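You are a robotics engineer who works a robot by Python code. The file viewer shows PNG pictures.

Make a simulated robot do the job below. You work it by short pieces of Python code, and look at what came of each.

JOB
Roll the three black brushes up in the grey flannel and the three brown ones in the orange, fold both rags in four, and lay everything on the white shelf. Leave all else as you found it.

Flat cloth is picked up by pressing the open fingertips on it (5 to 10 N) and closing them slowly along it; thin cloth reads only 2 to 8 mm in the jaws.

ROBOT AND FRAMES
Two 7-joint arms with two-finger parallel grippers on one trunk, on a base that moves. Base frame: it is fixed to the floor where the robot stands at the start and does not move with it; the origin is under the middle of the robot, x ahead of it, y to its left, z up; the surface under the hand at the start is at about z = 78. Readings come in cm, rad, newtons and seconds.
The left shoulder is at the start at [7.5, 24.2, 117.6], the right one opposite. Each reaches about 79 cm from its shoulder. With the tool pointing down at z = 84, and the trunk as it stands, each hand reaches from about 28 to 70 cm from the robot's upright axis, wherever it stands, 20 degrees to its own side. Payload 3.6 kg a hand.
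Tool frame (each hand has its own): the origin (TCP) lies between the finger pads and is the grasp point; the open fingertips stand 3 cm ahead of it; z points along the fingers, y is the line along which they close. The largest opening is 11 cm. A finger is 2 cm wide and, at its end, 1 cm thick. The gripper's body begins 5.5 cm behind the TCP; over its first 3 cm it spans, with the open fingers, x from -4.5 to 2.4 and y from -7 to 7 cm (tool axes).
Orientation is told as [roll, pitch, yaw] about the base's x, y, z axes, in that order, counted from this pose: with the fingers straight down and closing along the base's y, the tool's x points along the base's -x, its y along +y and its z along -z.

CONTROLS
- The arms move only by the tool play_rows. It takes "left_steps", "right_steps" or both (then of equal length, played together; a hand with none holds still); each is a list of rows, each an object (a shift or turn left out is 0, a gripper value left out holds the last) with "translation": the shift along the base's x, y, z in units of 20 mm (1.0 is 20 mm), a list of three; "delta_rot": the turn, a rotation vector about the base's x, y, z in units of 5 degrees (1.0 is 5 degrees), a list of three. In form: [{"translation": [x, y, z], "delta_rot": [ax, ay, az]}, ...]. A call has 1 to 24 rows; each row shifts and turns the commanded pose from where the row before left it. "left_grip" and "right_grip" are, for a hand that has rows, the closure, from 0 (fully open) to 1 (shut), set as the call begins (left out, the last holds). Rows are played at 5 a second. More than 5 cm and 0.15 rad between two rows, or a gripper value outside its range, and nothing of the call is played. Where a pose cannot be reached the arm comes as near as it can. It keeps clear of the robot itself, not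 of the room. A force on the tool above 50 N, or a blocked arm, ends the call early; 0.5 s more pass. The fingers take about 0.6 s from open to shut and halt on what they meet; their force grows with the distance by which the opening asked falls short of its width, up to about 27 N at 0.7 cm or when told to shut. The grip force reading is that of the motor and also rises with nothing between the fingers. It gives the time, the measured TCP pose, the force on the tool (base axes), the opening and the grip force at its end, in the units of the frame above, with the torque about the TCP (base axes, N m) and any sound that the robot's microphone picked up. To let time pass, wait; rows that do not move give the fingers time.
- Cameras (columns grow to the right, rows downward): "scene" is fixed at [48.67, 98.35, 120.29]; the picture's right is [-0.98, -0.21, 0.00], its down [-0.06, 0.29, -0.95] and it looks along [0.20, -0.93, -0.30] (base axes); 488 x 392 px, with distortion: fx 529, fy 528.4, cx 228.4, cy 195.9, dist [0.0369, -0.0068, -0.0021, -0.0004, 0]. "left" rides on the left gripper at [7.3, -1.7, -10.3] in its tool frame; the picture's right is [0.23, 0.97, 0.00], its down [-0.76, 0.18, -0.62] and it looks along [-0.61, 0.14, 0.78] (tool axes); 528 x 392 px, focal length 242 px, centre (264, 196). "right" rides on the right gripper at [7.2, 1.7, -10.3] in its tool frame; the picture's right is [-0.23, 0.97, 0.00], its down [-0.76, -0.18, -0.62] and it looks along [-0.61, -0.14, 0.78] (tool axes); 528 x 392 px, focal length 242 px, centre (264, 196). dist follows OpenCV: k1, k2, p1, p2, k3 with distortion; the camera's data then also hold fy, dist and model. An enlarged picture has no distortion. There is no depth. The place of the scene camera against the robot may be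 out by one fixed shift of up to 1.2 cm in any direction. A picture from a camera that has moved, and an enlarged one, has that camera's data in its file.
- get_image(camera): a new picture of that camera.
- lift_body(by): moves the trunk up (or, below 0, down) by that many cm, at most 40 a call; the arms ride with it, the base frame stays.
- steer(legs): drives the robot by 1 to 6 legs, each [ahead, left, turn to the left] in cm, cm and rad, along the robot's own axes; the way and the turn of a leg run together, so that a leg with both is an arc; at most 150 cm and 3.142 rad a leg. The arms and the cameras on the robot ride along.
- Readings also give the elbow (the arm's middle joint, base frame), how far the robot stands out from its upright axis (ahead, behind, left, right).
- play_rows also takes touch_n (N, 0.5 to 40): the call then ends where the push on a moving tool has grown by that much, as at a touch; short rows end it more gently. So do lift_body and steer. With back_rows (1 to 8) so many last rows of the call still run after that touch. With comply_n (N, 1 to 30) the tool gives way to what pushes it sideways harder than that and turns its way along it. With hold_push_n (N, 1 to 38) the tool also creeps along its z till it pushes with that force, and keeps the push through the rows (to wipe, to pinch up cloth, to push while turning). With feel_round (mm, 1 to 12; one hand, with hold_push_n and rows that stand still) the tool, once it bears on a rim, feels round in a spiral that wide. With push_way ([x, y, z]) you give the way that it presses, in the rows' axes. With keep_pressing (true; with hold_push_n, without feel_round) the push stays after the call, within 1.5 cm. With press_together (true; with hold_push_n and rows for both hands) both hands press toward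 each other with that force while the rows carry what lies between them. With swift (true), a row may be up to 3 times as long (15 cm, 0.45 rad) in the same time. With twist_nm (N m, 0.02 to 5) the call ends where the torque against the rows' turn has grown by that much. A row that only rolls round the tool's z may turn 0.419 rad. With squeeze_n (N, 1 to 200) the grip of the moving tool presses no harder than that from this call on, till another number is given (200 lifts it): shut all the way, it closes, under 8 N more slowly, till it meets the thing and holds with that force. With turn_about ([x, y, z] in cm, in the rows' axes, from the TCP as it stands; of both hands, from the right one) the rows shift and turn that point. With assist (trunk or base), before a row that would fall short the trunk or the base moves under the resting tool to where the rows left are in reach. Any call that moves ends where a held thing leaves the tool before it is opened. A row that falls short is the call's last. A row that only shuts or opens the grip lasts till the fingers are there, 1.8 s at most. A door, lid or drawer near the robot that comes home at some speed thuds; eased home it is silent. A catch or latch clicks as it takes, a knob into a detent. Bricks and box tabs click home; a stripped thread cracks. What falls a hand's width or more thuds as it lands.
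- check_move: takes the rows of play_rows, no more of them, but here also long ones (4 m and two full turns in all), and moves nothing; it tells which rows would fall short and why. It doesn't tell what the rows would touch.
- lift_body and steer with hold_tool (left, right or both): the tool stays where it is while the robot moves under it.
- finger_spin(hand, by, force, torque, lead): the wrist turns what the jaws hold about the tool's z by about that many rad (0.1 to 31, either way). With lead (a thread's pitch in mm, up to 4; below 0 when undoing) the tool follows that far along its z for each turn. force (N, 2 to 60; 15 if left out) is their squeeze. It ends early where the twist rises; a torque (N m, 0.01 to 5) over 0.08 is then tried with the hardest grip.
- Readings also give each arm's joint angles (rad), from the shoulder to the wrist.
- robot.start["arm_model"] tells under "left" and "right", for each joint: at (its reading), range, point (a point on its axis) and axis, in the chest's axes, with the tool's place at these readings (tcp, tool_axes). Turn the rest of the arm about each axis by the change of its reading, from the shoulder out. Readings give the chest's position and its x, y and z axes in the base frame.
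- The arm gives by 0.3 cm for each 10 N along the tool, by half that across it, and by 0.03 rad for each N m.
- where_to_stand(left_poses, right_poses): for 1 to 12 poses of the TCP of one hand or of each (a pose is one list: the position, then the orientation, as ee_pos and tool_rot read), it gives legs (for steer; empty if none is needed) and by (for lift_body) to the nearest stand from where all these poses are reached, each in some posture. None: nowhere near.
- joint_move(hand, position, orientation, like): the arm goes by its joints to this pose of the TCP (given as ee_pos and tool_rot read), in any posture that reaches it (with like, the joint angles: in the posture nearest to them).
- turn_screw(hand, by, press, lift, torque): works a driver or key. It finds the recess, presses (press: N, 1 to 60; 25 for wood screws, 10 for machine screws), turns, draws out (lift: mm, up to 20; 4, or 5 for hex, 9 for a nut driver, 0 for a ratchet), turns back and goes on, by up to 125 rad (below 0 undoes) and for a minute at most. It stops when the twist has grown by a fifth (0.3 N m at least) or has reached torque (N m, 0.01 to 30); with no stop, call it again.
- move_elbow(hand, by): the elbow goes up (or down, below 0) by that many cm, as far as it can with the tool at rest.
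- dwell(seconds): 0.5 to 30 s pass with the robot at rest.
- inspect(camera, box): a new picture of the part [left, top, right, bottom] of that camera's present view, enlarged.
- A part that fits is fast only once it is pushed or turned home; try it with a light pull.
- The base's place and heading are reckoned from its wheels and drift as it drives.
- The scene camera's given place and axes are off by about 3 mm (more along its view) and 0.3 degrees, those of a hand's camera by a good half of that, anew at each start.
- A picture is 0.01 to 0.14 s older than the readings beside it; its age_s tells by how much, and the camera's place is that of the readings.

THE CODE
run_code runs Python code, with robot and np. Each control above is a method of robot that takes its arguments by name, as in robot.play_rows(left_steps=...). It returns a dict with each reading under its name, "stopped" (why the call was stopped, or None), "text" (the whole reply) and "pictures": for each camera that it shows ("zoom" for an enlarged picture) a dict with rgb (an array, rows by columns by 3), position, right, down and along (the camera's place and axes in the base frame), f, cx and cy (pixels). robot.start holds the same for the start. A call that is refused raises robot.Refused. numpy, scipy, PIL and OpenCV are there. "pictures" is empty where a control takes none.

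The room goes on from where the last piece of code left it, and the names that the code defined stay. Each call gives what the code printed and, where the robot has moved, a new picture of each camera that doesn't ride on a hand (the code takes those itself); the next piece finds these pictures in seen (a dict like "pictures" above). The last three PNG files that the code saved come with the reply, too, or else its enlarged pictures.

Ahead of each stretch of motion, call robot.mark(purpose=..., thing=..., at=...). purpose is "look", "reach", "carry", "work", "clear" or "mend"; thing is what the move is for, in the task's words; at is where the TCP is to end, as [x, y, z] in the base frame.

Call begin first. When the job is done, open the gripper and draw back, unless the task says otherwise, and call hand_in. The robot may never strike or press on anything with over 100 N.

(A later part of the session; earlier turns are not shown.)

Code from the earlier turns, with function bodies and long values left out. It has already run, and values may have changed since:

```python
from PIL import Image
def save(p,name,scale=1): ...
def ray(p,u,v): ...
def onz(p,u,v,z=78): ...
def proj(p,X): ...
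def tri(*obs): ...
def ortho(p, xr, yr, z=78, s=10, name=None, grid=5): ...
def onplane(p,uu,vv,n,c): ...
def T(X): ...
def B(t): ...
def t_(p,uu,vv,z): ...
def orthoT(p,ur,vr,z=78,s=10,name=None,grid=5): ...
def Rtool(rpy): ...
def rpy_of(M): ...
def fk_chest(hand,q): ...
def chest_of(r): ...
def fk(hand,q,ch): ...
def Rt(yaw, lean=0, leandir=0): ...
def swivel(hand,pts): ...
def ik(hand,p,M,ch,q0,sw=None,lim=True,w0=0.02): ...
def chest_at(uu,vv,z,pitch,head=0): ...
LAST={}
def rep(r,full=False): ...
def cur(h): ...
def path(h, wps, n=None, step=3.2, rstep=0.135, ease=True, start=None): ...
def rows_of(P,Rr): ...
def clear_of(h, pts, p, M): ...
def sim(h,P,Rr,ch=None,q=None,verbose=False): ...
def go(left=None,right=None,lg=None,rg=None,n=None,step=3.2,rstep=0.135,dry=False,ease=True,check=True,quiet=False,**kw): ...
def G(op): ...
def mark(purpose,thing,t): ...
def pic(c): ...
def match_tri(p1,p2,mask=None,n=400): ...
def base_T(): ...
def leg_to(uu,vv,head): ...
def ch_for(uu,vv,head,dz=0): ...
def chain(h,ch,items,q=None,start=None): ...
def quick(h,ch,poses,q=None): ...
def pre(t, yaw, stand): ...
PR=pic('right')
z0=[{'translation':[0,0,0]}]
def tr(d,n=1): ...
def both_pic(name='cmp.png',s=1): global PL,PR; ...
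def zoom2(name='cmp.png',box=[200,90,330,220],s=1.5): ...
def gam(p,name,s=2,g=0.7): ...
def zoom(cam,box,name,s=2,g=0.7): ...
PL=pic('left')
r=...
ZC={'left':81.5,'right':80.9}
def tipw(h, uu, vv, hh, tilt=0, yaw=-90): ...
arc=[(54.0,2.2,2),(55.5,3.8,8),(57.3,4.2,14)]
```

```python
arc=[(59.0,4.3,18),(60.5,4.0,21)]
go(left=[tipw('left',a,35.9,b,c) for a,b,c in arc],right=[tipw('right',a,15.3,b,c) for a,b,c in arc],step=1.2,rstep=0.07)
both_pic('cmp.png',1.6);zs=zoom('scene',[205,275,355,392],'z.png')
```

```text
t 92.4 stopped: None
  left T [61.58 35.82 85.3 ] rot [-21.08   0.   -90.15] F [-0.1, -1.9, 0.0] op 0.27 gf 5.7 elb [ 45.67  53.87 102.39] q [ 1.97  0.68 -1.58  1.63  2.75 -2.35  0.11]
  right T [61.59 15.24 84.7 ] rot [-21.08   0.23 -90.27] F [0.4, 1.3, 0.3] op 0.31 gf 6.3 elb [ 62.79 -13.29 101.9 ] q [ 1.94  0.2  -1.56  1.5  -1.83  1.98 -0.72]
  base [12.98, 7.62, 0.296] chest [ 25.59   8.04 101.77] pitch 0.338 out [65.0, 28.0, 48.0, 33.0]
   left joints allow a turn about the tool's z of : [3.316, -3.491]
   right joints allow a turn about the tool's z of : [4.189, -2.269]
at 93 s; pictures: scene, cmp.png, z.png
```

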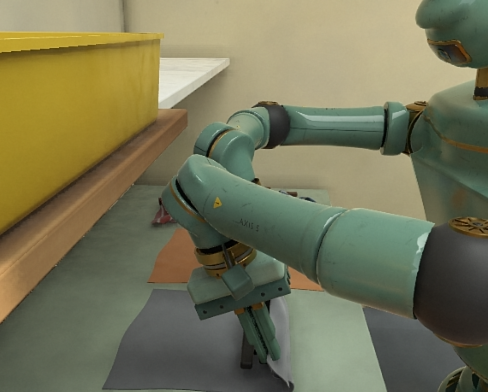

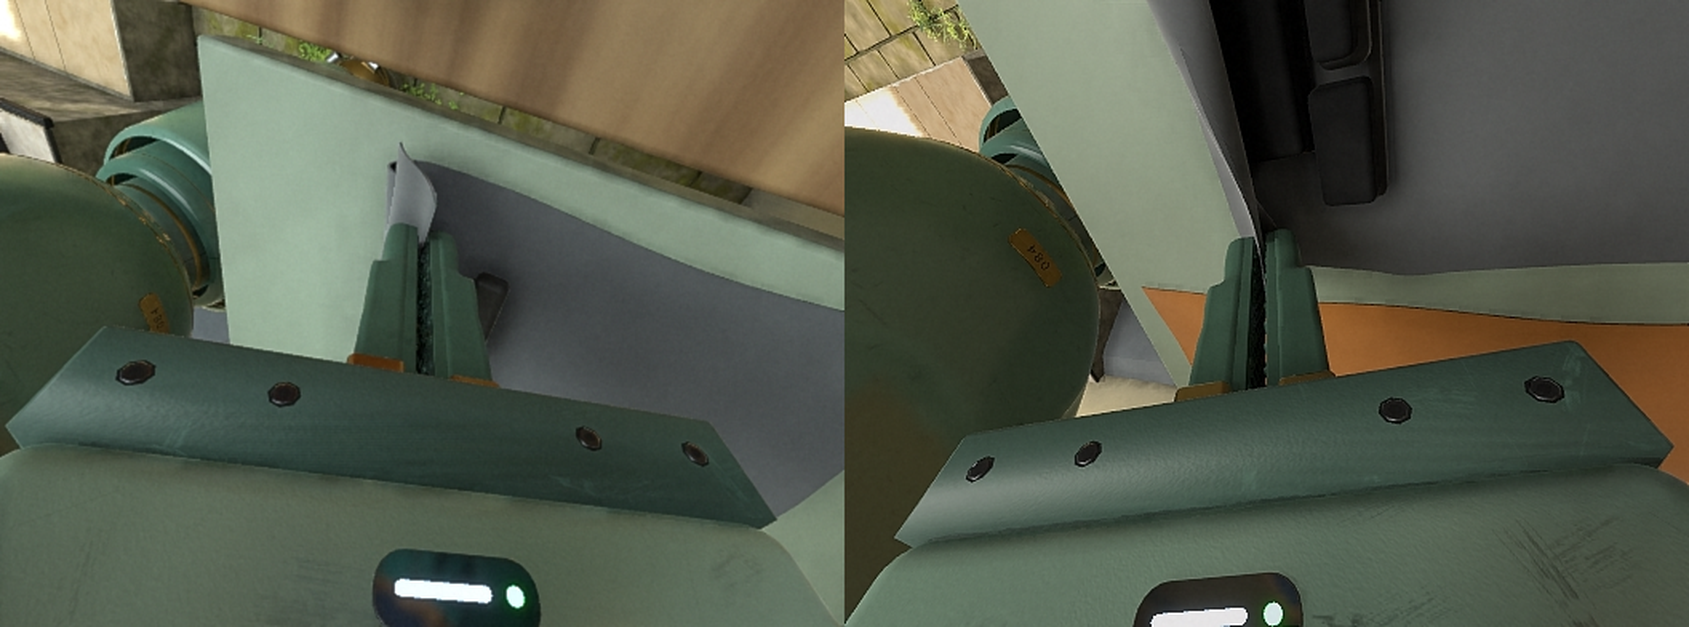

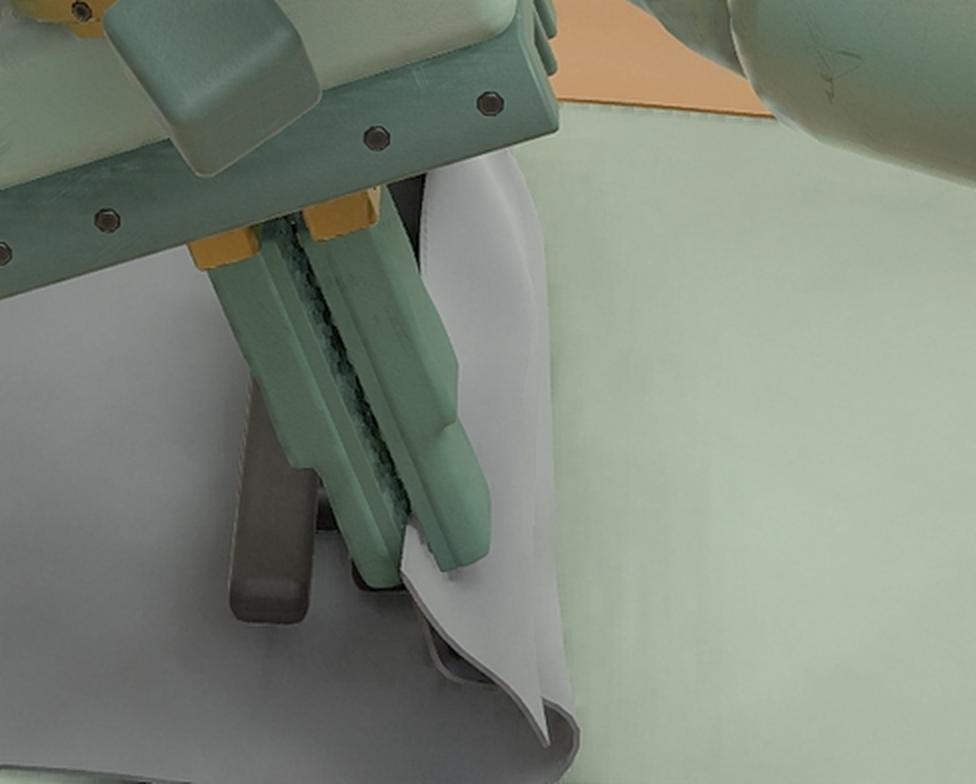

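```python
go(left=[tipw('left',62.2,35.7,3.6,21)],right=[tipw('right',62.0,15.4,3.7,21)],n=3)
both_pic('cmp.png',1.6);zs=zoom('scene',[205,275,355,392],'z.png')
```

```text
t 93.5 stopped: None
  left T [63.27 35.74 84.95] rot [-21.08   0.11 -90.15] F [0.4, -0.4, 0.4] op 0.27 gf 5.9 elb [ 46.65  52.74 102.2 ] q [ 1.96  0.64 -1.58  1.54  2.74 -2.36  0.08]
  right T [63.04 15.41 84.43] rot [-21.03   0.11 -90.27] F [-0.1, 0.5, 0.1] op 0.31 gf 6.5 elb [ 62.75 -12.79 102.09] q [ 1.94  0.18 -1.58  1.44 -1.83  1.98 -0.78]
  base [12.98, 7.62, 0.296] chest [ 25.59   8.04 101.77] pitch 0.338 out [67.0, 28.0, 47.0, 33.0]
   left joints allow a turn about the tool's z of : [3.316, -3.491]
   right joints allow a turn about the tool's z of : [4.189, -2.094]
at 94 s; pictures: scene, cmp.png, z.png
```

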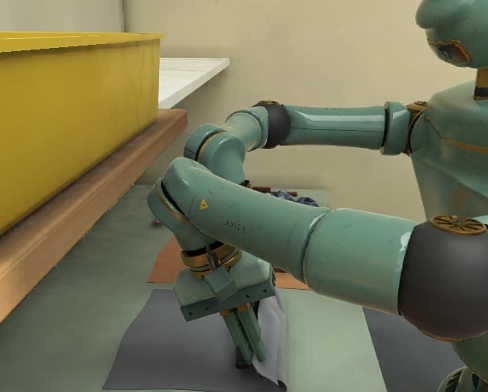

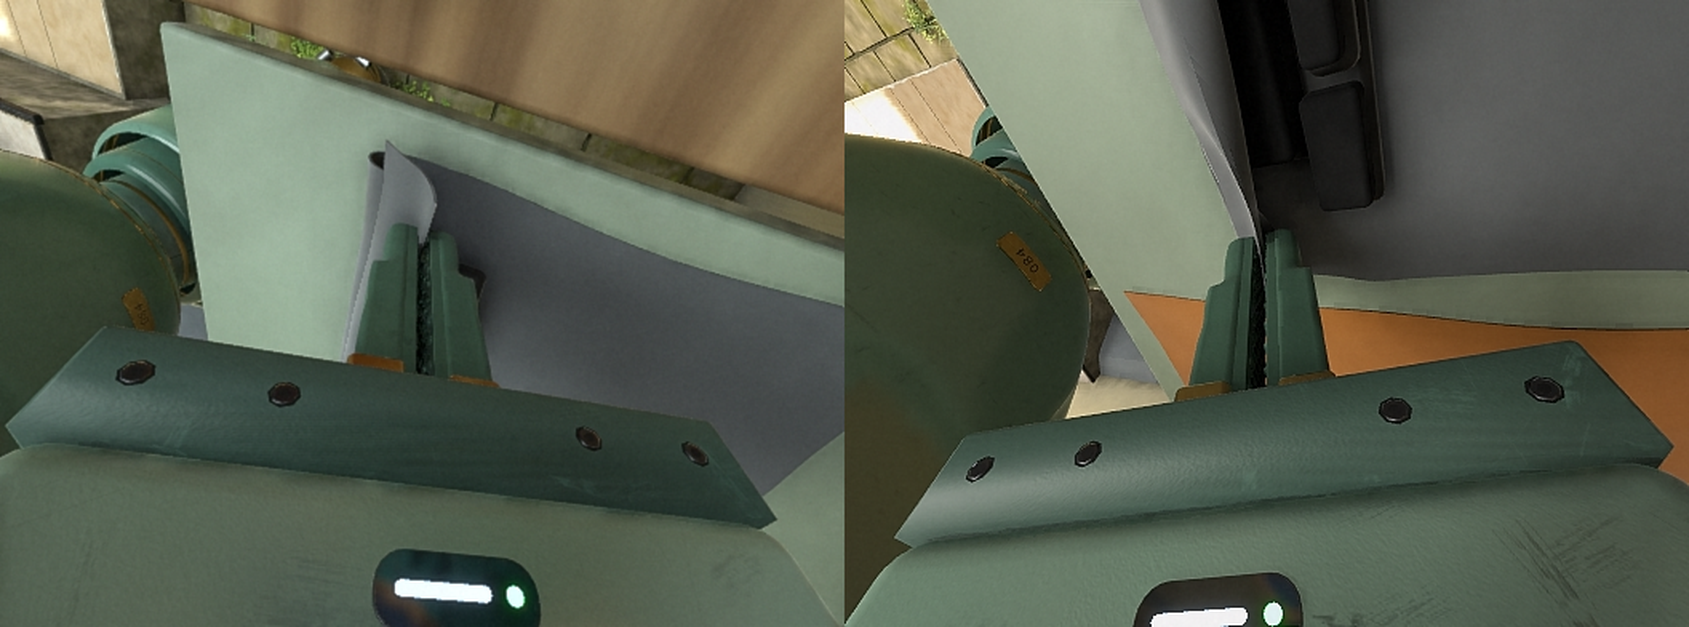

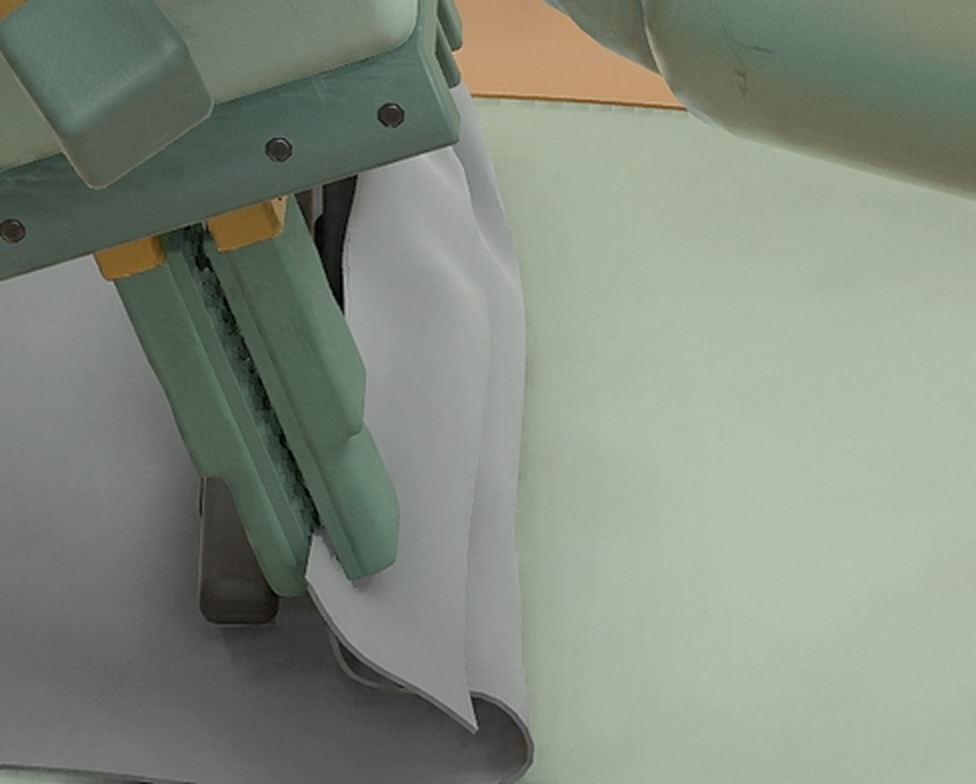

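```python
mark('clear','grey flannel',[66,15.4,86])
r=robot.play_rows(left_steps=tr([0.3,0,0.1],2),right_steps=tr([0.3,0,0.2],2),left_grip=G(2.2),right_grip=G(2.2));LAST['r']=r
go(left=[tipw('left',65.5,35.7,4.9,10)],right=[tipw('right',65.5,15.4,5.0,10)],n=4)
both_pic('cmp.png',1.6);zs=zoom('scene',[185,275,335,392],'z.png')
```

```text
t 95.7 stopped: None
  left T [65.97 35.7  86.35] rot [ -9.91   0.   -89.87] F [0.2, -0.4, 0.1] op 2.18 gf 0.1 elb [ 46.28  53.19 101.79] q [ 1.93  0.65 -1.46  1.58  2.53 -2.28  0.04]
  right T [65.98 15.49 85.85] rot [ -9.91  -0.23 -90.1 ] F [0.1, 0.1, 0.3] op 2.21 gf 0.0 elb [ 62.64 -12.67 104.4 ] q [ 2.02  0.18 -1.61  1.45 -1.92  1.94 -0.76]
  base [12.98, 7.62, 0.296] chest [ 25.59   8.03 101.77] pitch 0.338 out [66.0, 28.0, 48.0, 33.0]
   left joints allow a turn about the tool's z of : [3.491, -3.665]
   right joints allow a turn about the tool's z of : [4.189, -2.269]
at 96 s; pictures: scene, cmp.png, z.png
```

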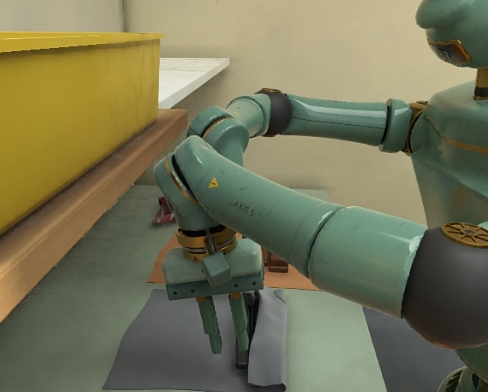

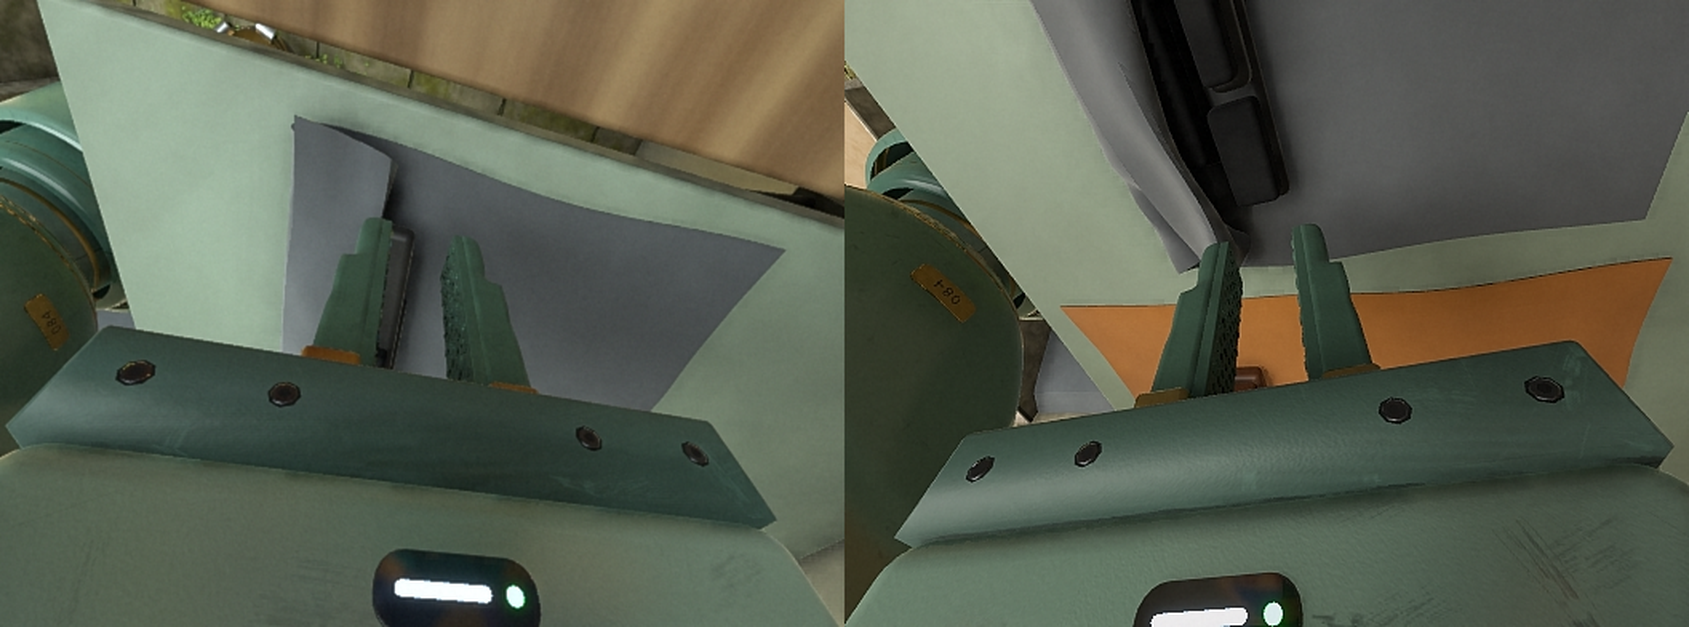

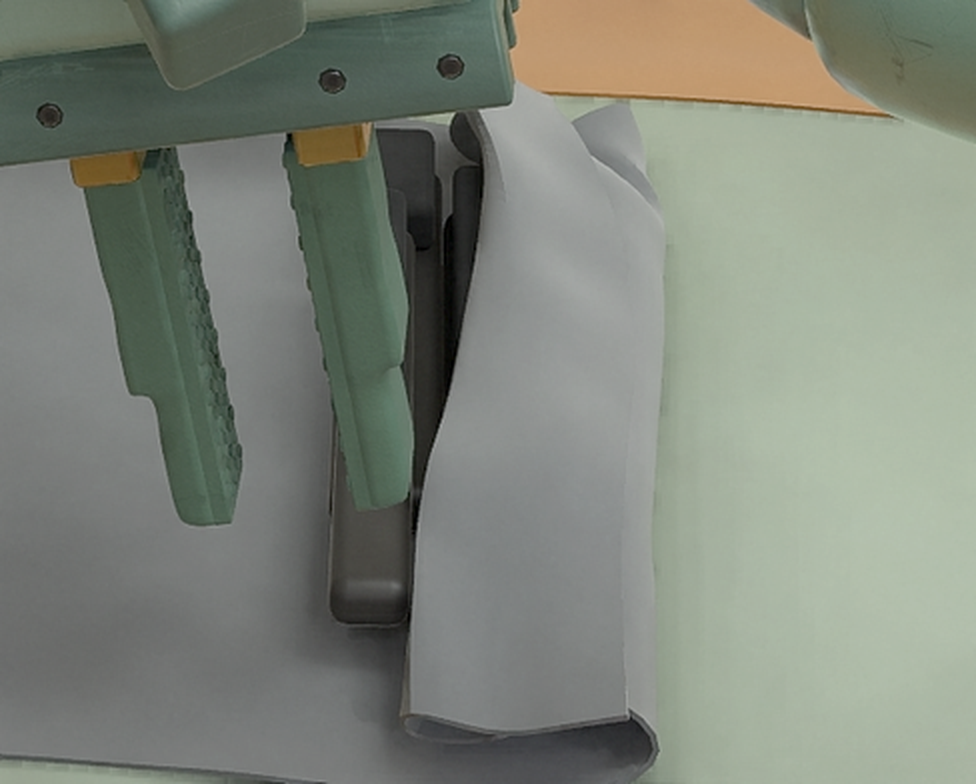

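```python
a=orthoT(PR,(52,72),(8,30),z=80.8,s=30,grid=1);b=orthoT(PL,(52,72),(24,44),z=81.2,s=30,grid=1);c=orthoT(zs,(52,72),(8,44),z=80.7,s=30,grid=1)
Image.fromarray((255*(np.hstack([b,a])/255.)**.7).astype(np.uint8)).save('o.png');Image.fromarray((255*(c/255.)**.7).astype(np.uint8)).save('o2.png')
go(left=[([62,31,87.5],Rt(-45)),([58.3,24.8,86.3],Rt(0))],right=[([72,12,85],Rt(-110)),([80.5,14,83.5],Rt(-180))],dry=True)
go(left=[([62,31,87.5],Rt(-45)),([58.3,24.8,86.3],Rt(0))],right=[([72,12,85],Rt(-70)),([80.5,14,83.5],Rt(0))],dry=True)
```

```text
rows 13
left sim: err 0.00 shelf 2.6 wall 72.3 end q [ 2.2   0.58 -1.76  2.05  2.3  -1.73  1.79] elb [ 46.9   51.21 108.52] sw 102
right sim: err 0.00 shelf 2.4 wall 33.1 end q [ 1.94  0.04 -1.57  0.85 -2.19  1.94  0.35] elb [ 62.12  -8.35 101.9 ] sw 90
check: every row is in reach
rows 13
left sim: err 0.00 shelf 2.6 wall 72.3 end q [ 2.2   0.58 -1.76  2.05  2.3  -1.73  1.79] elb [ 46.9   51.21 108.52] sw 102
right sim: err 0.00 shelf 2.2 wall 33.3 end q [ 2.05  0.03 -1.83  0.85 -1.85  1.78 -2.73] elb [ 61.87  -8.06 104.56] sw 106
check: every row is in reach
at 96 s; pictures: scene, o.png, o2.png
```

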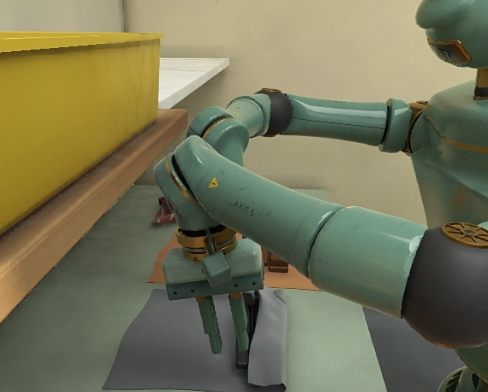

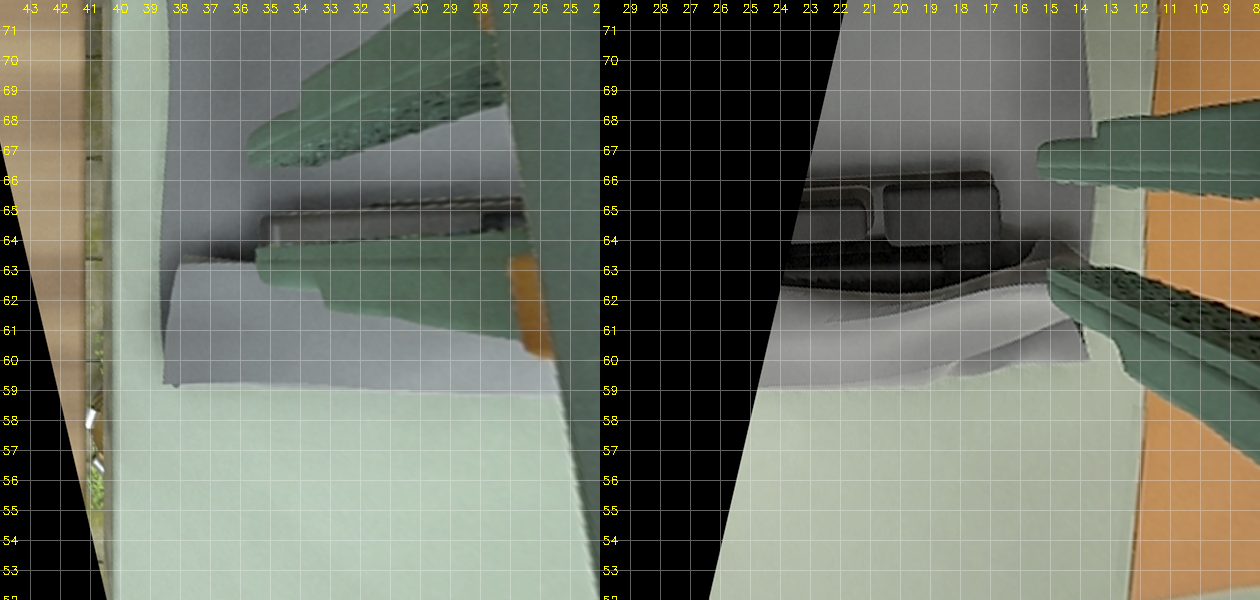

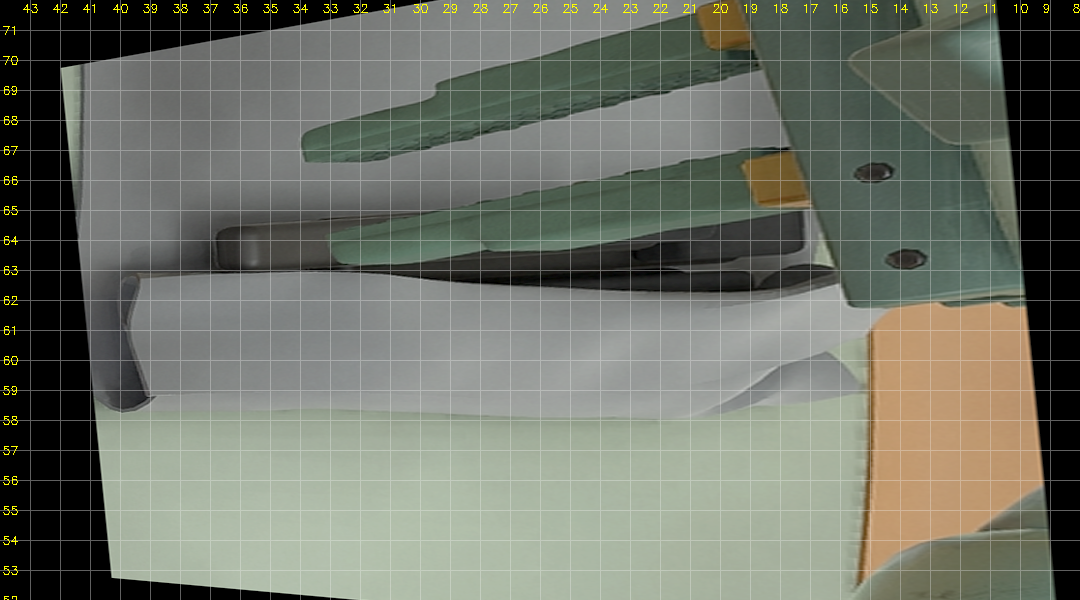

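```python
mark('reach','grey flannel',[59.7,24.8,86])
go(left=[([63,31,87.3],Rt(-45)),([59.7,24.8,86.3],Rt(-3))],right=[([73,12.5,85],Rt(-112)),([80.3,15,83.3],Rt(-180))],lg=G(5.6),rg=G(5.6))
both_pic('cmp.png',1.6)
b=orthoT(PL,(52,70),(10,42),z=81.2,s=32,grid=1);Image.fromarray((255*(b/255.)**.7).astype(np.uint8)).save('o.png')
zl=zoom('left',[150,60,400,230],'z1.png')
```

```text
t 98.7 stopped: None
  left T [59.66 24.68 86.28] rot [ 0.29  0.17 -3.06] F [0.3, 0.2, 0.2] op 5.58 gf 0.1 elb [ 47.4   50.65 108.33] q [ 2.19  0.55 -1.75  1.99  2.31 -1.75  1.72]
  right T [80.28 14.96 83.31] rot [   0.17    0.   -180.16] F [-0.2, -0.2, 0.1] op 5.61 gf 0.0 elb [ 61.85  -7.34 101.82] q [ 1.94  0.01 -1.57  0.82 -2.19  1.94  0.36]
  base [12.98, 7.62, 0.296] chest [ 25.58   8.02 101.79] pitch 0.337 out [77.0, 28.0, 45.0, 30.0]
   left joints allow a turn about the tool's z of : [5.411, -1.92]
   right joints allow a turn about the tool's z of : [2.793, -3.316]
at 99 s; pictures: scene, cmp.png, o.png, z1.png
```

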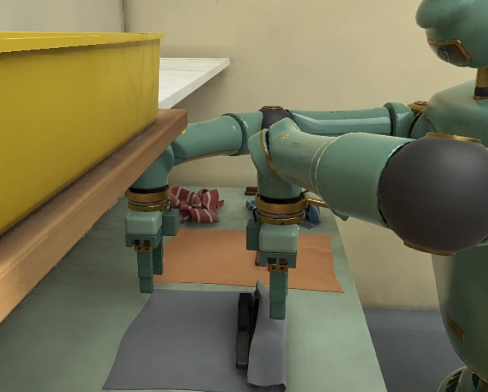

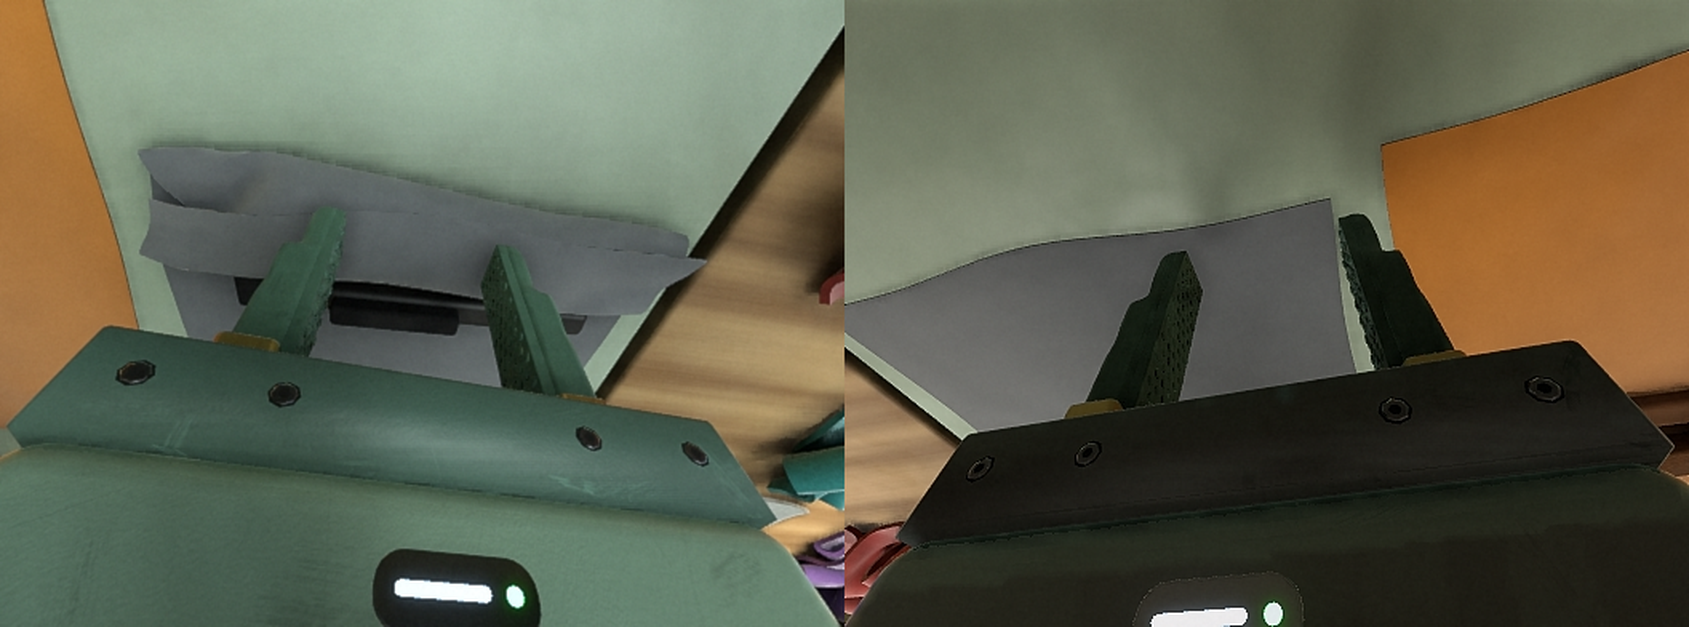

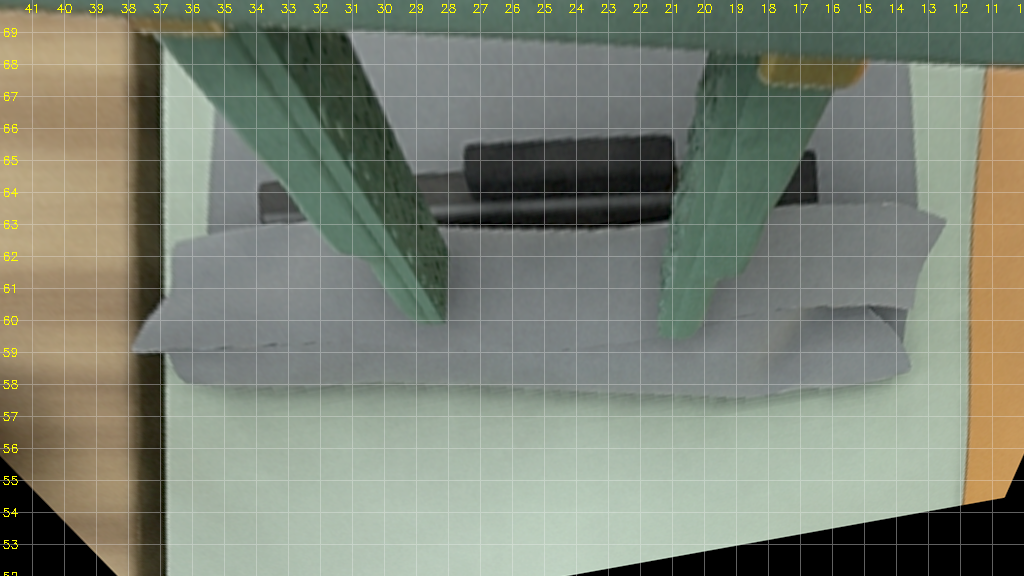

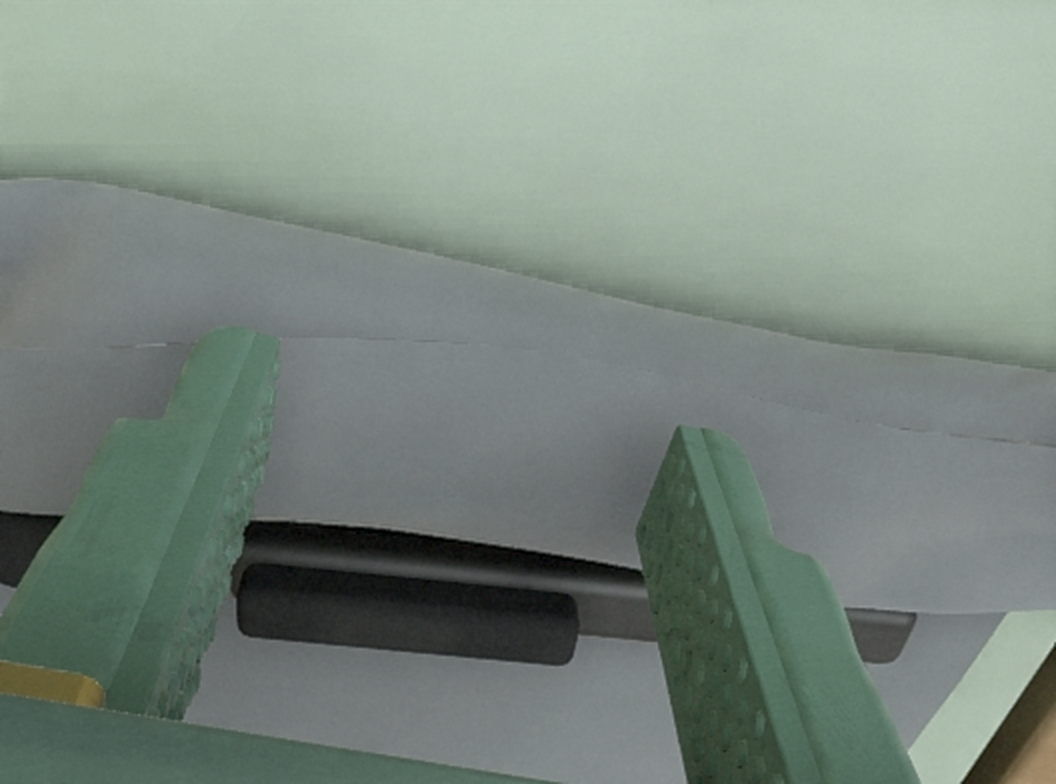

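```python
go(left=[([60.0,24.8,84.9],Rt(-3))],n=2,ease=False,quiet=True)
r=robot.play_rows(left_steps=z0*5,hold_push_n=3);rep(r)
mark('work','grey flannel',[60,24.8,84.3])
for op in (4.4,3.2,2.0):
    r=robot.play_rows(left_steps=z0*2,left_grip=G(op),hold_push_n=3);LAST['r']=r
rep(r)
zl=zoom('left',[170,70,370,230],'z1.png');zs=zoom('scene',[205,275,335,392],'z.png')
```

```text
t 100.5 stopped: None
  left T [60.   24.92 84.39] rot [-0.29  0.17 -3.18] F [0.3, -0.2, -0.1] op 5.58 gf 0.1 elb [ 47.54  50.9  106.9 ] q [ 2.14  0.56 -1.76  1.99  2.25 -1.72  1.7 ]
  right T [80.29 14.96 83.32] rot [   0.17    0.   -180.05] F [-0.2, -0.1, 0.0] op 5.61 gf 0.0 elb [ 61.87  -7.44 101.78] q [ 1.94  0.01 -1.57  0.82 -2.19  1.94  0.36]
  base [12.98, 7.62, 0.296] chest [ 25.58   8.03 101.79] pitch 0.337 out [77.0, 28.0, 45.0, 30.0]
   left_mean force : [0.22, -0.41, -0.2]
   right_mean force : [-0.09, -0.12, 0.18]
   left joints allow a turn about the tool's z of : [5.411, -1.92]
t 104.0 stopped: None
  left T [59.99 24.89 84.22] rot [ 0.    0.   -3.18] F [0.3, 0.2, 2.6] op 1.84 gf 1.3 elb [ 47.64  50.81 106.88] q [ 2.14  0.56 -1.76  1.99  2.24 -1.72  1.7 ]
  right T [80.28 14.96 83.32] rot [   0.17    0.   -180.05] F [-0.3, -0.2, 0.1] op 5.61 gf 0.1 elb [ 61.87  -7.44 101.78] q [ 1.94  0.01 -1.57  0.82 -2.19  1.94  0.36]
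  base [12.98, 7.62, 0.296] chest [ 25.57   8.03 101.79] pitch 0.337 out [77.0, 28.0, 45.0, 30.0]
   left_mean force : [-0.24, 0.15, 3.03]
   right_mean force : [-0.14, -0.14, 0.17]
   left joints allow a turn about the tool's z of : [5.411, -1.92]
at 104 s; pictures: scene, z1.png, z.png
```

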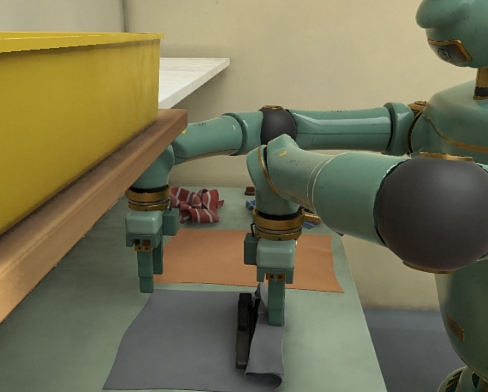

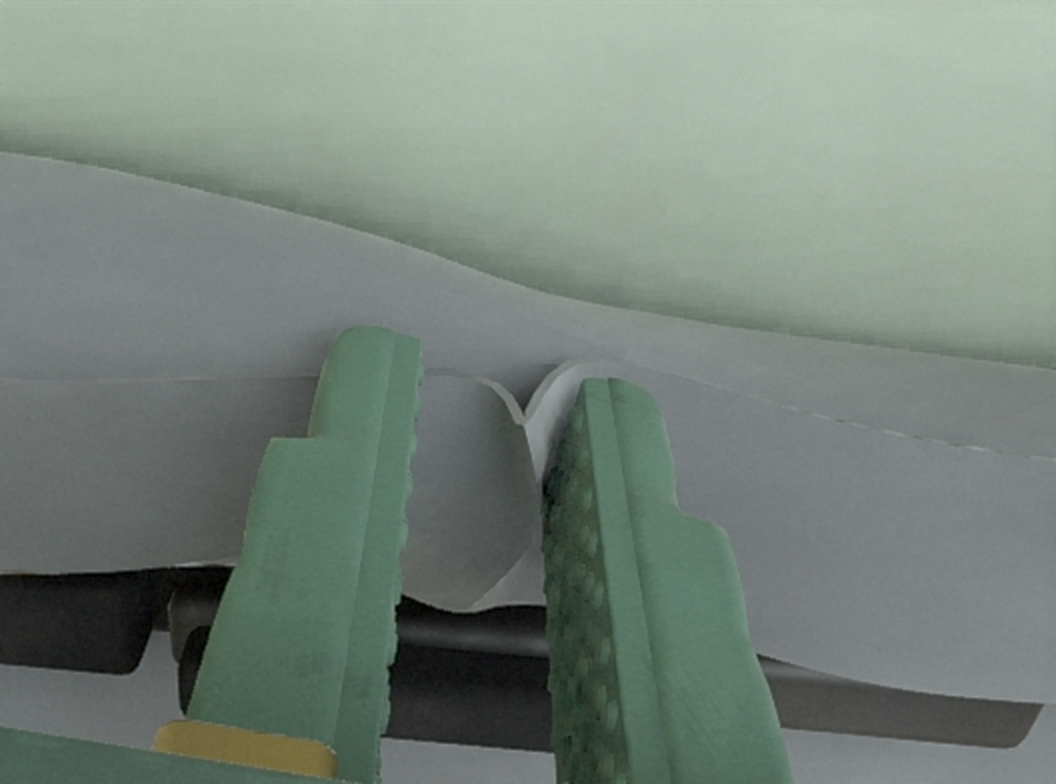

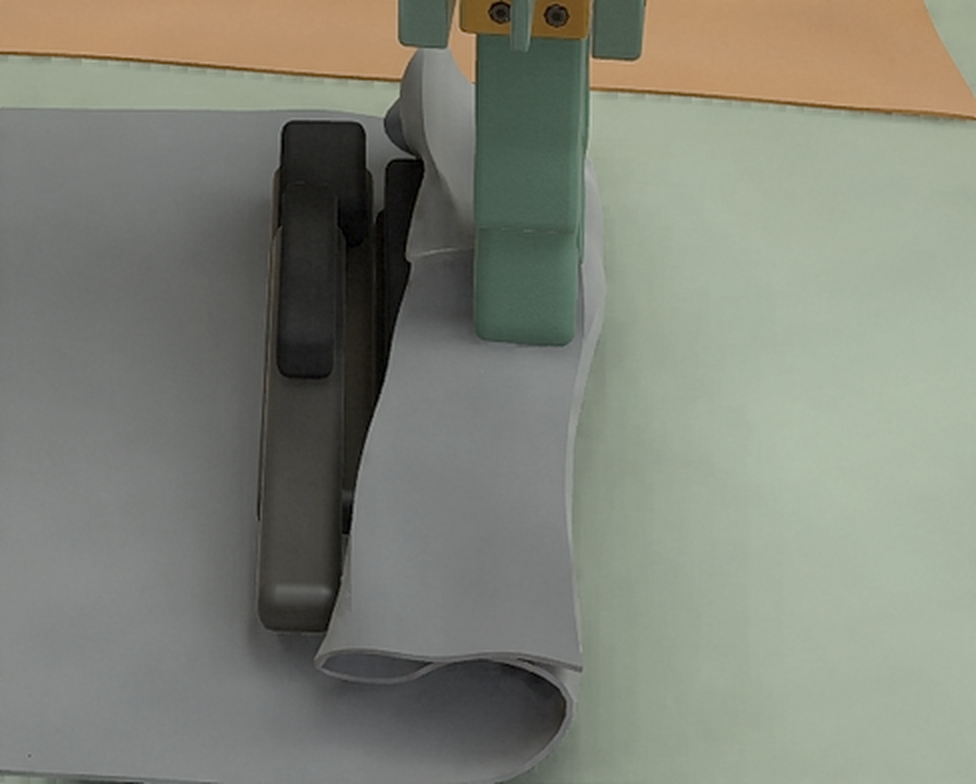

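```python
r=robot.play_rows(left_steps=z0*2,left_grip=G(1.25),hold_push_n=2.5)
r=robot.play_rows(left_steps=z0*3,left_grip=1.0,hold_push_n=2);rep(r)
mark('work','grey flannel',[66,24.5,85.5])
go(left=[tipw('left',60.2,24.8,5.5,0,-3),tipw('left',61.5,24.7,8.0,0,-3),tipw('left',63.3,24.6,7.6,3,-3)],step=1.5)
PL=pic('left');gam(PL,'left.png');zs=zoom('scene',[195,255,345,392],'z.png')
```

```text
t 110.9 stopped: None
  left T [60.   24.9  84.25] rot [ 0.11  0.   -3.18] F [0.0, 0.1, 2.3] op 0.34 gf 4.3 elb [ 47.64  50.81 106.88] q [ 2.14  0.56 -1.76  1.99  2.24 -1.72  1.7 ]
  right T [80.27 14.96 83.33] rot [   0.17    0.06 -180.05] F [-0.2, -0.2, 0.2] op 5.61 gf 0.2 elb [ 61.87  -7.44 101.78] q [ 1.94  0.01 -1.57  0.82 -2.19  1.94  0.36]
  base [12.98, 7.62, 0.296] chest [ 25.56   8.03 101.8 ] pitch 0.337 out [77.0, 28.0, 45.0, 30.0]
   left_mean force : [0.05, 0.15, 2.27]
   right_mean force : [-0.14, -0.23, 0.16]
   left joints allow a turn about the tool's z of : [5.411, -1.92]
t 112.6 stopped: None
  left T [63.46 24.55 89.09] rot [-0.52  3.09 -2.55] F [-0.3, -0.1, 0.1] op 0.31 gf 2.9 elb [ 48.4   48.71 109.62] q [ 2.23  0.48 -1.74  1.77  2.46 -1.83  1.61]
  right T [80.29 14.97 83.31] rot [   0.17    0.   -180.05] F [-0.1, -0.5, 0.3] op 5.61 gf 0.1 elb [ 61.87  -7.44 101.78] q [ 1.94  0.01 -1.57  0.82 -2.19  1.94  0.36]
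  base [12.98, 7.62, 0.296] chest [ 25.59   8.04 101.79] pitch 0.337 out [77.0, 28.0, 43.0, 30.0]
   left joints allow a turn about the tool's z of : [5.236, -2.094]
at 113 s; pictures: scene, left.png, z.png
```

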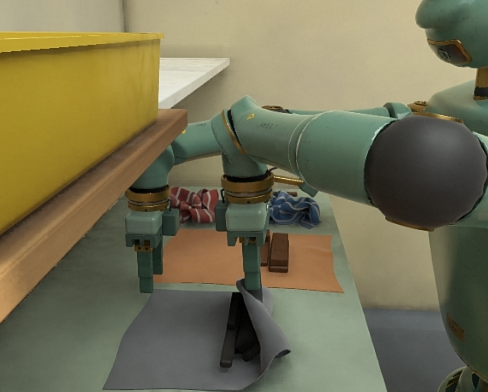

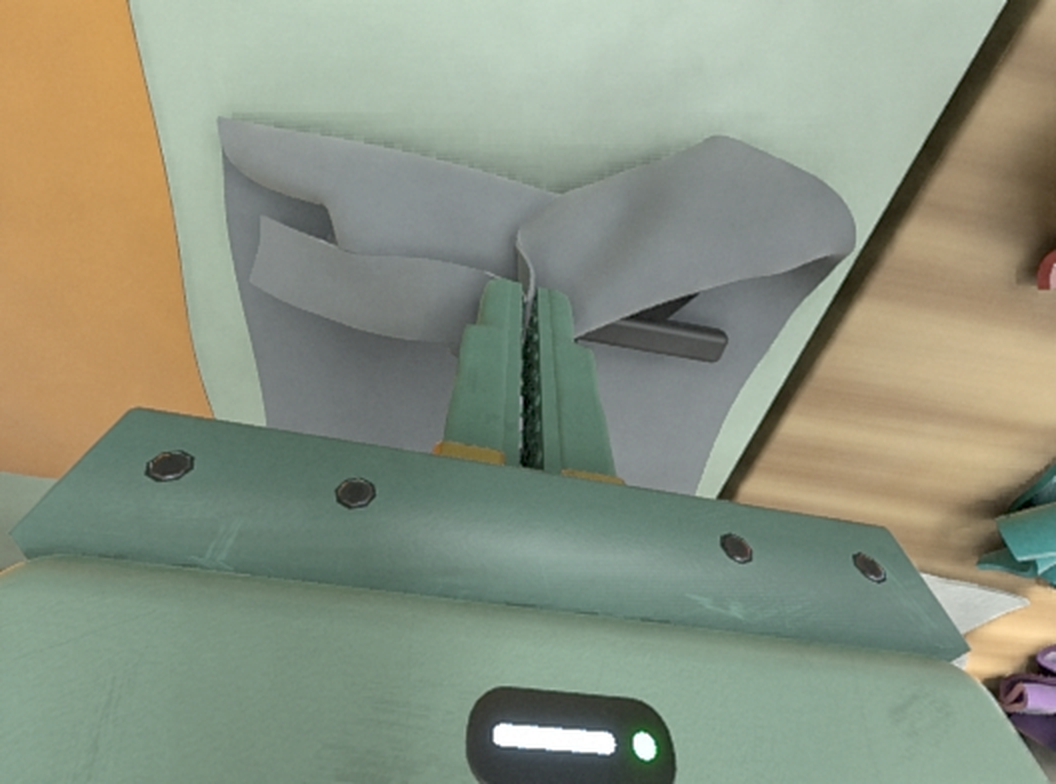

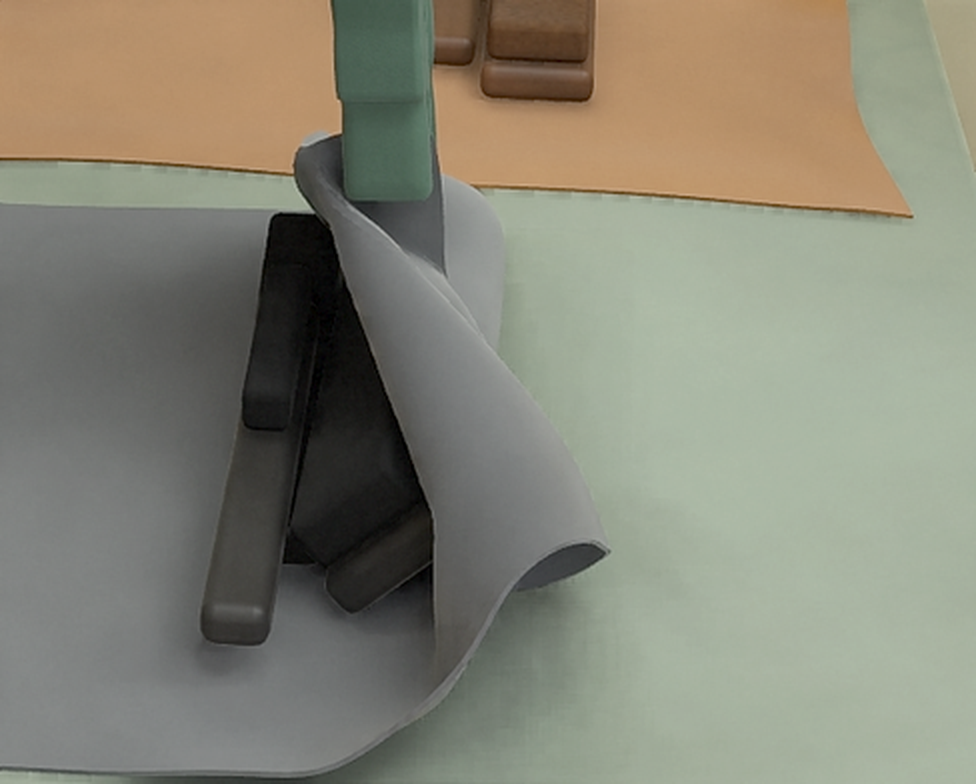

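```python
mark('mend','grey flannel',[49,24.9,82])
W=[tipw('left',61.3,24.7,6.8,0,-2),tipw('left',57,24.9,6.2,0,0),tipw('left',52,25,3.6,0,0),tipw('left',49.3,25,1.0,0,0)]
go(left=W,step=1.6)
PL=pic('left');gam(PL,'left.png');zs=zoom('scene',[185,265,385,392],'z.png')
```

```text
t 115.7 stopped: None
  left T [49.35 25.   82.55] rot [ 0.    0.   -0.08] F [0.4, 0.1, 0.1] op 0.31 gf 3.7 elb [ 45.57  53.06 107.5 ] q [ 2.19  0.65 -1.82  2.41  2.14 -1.62  2.03]
  right T [80.29 14.96 83.35] rot [   0.17    0.06 -180.05] F [-0.4, -0.4, 0.3] op 5.61 gf 0.1 elb [ 61.87  -7.44 101.78] q [ 1.94  0.01 -1.57  0.82 -2.19  1.94  0.36]
  base [12.98, 7.62, 0.296] chest [ 25.62   8.06 101.71] pitch 0.338 out [77.0, 28.0, 48.0, 30.0]
   left joints allow a turn about the tool's z of : [5.76, -1.571]
at 116 s; pictures: scene, left.png, z.png
```

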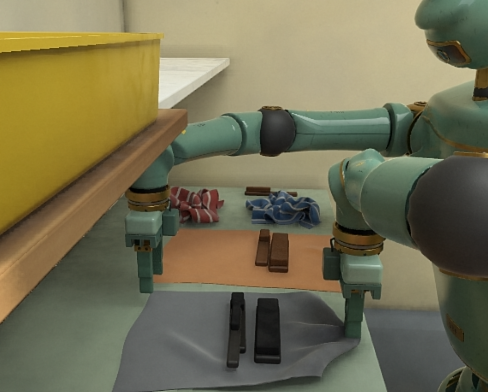

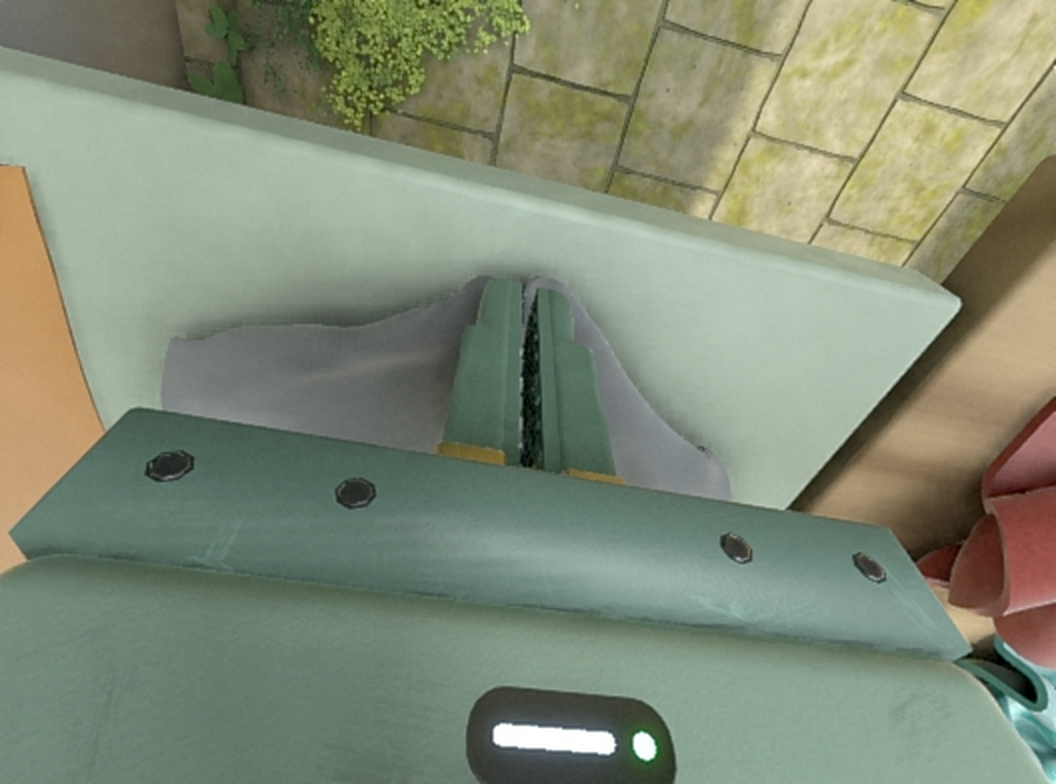

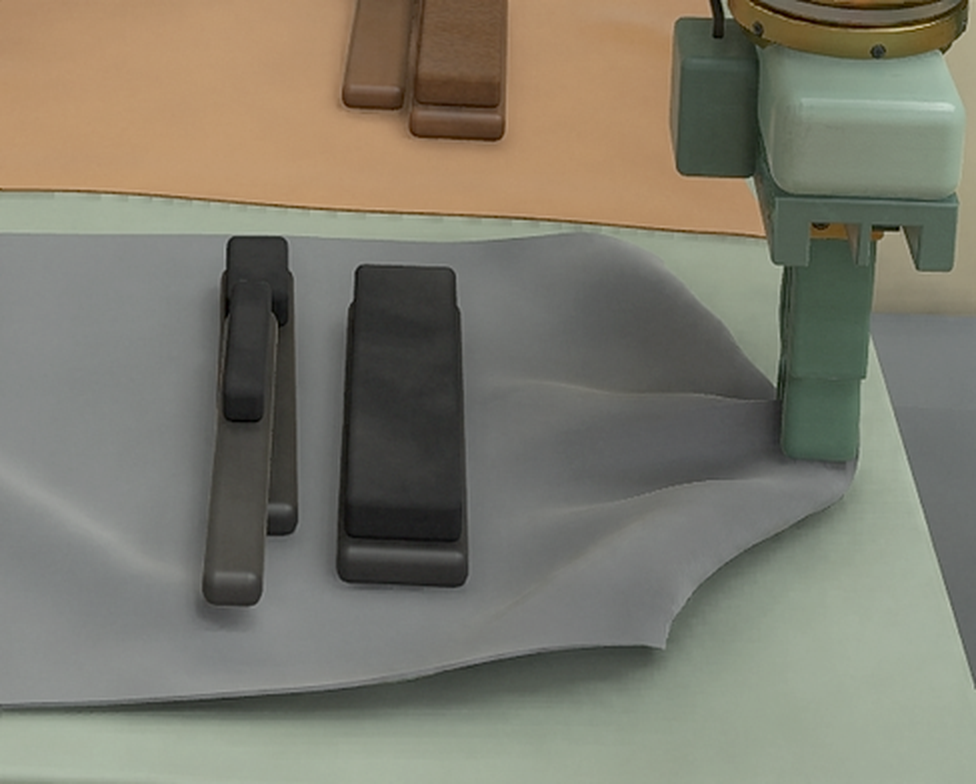

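```python
mark('mend','grey flannel',[58,24.9,89])
W=[tipw('left',51,25,4.5,0,0),tipw('left',55,25,7.8,0,0),tipw('left',59,24.9,8.3,0,0)]
go(left=W,step=1.6)
PL=pic('left');gam(PL,'left.png');zs=zoom('scene',[185,255,385,392],'z.png')
```

```text
t 117.9 stopped: None
  left T [58.98 24.96 89.77] rot [ 0.   0.  -0.2] F [0.1, 0.0, -0.1] op 0.31 gf 3.3 elb [ 46.22  50.87 111.  ] q [ 2.3   0.57 -1.75  2.    2.42 -1.76  1.76]
  right T [80.3  14.97 83.31] rot [   0.17    0.06 -180.05] F [-0.2, 0.0, 0.1] op 5.61 gf 0.0 elb [ 61.87  -7.44 101.78] q [ 1.94  0.01 -1.57  0.82 -2.19  1.94  0.36]
  base [12.98, 7.62, 0.296] chest [ 25.63   8.06 101.71] pitch 0.339 out [77.0, 28.0, 45.0, 30.0]
   left joints allow a turn about the tool's z of : [5.585, -1.92]
at 118 s; pictures: scene, left.png, z.png
```

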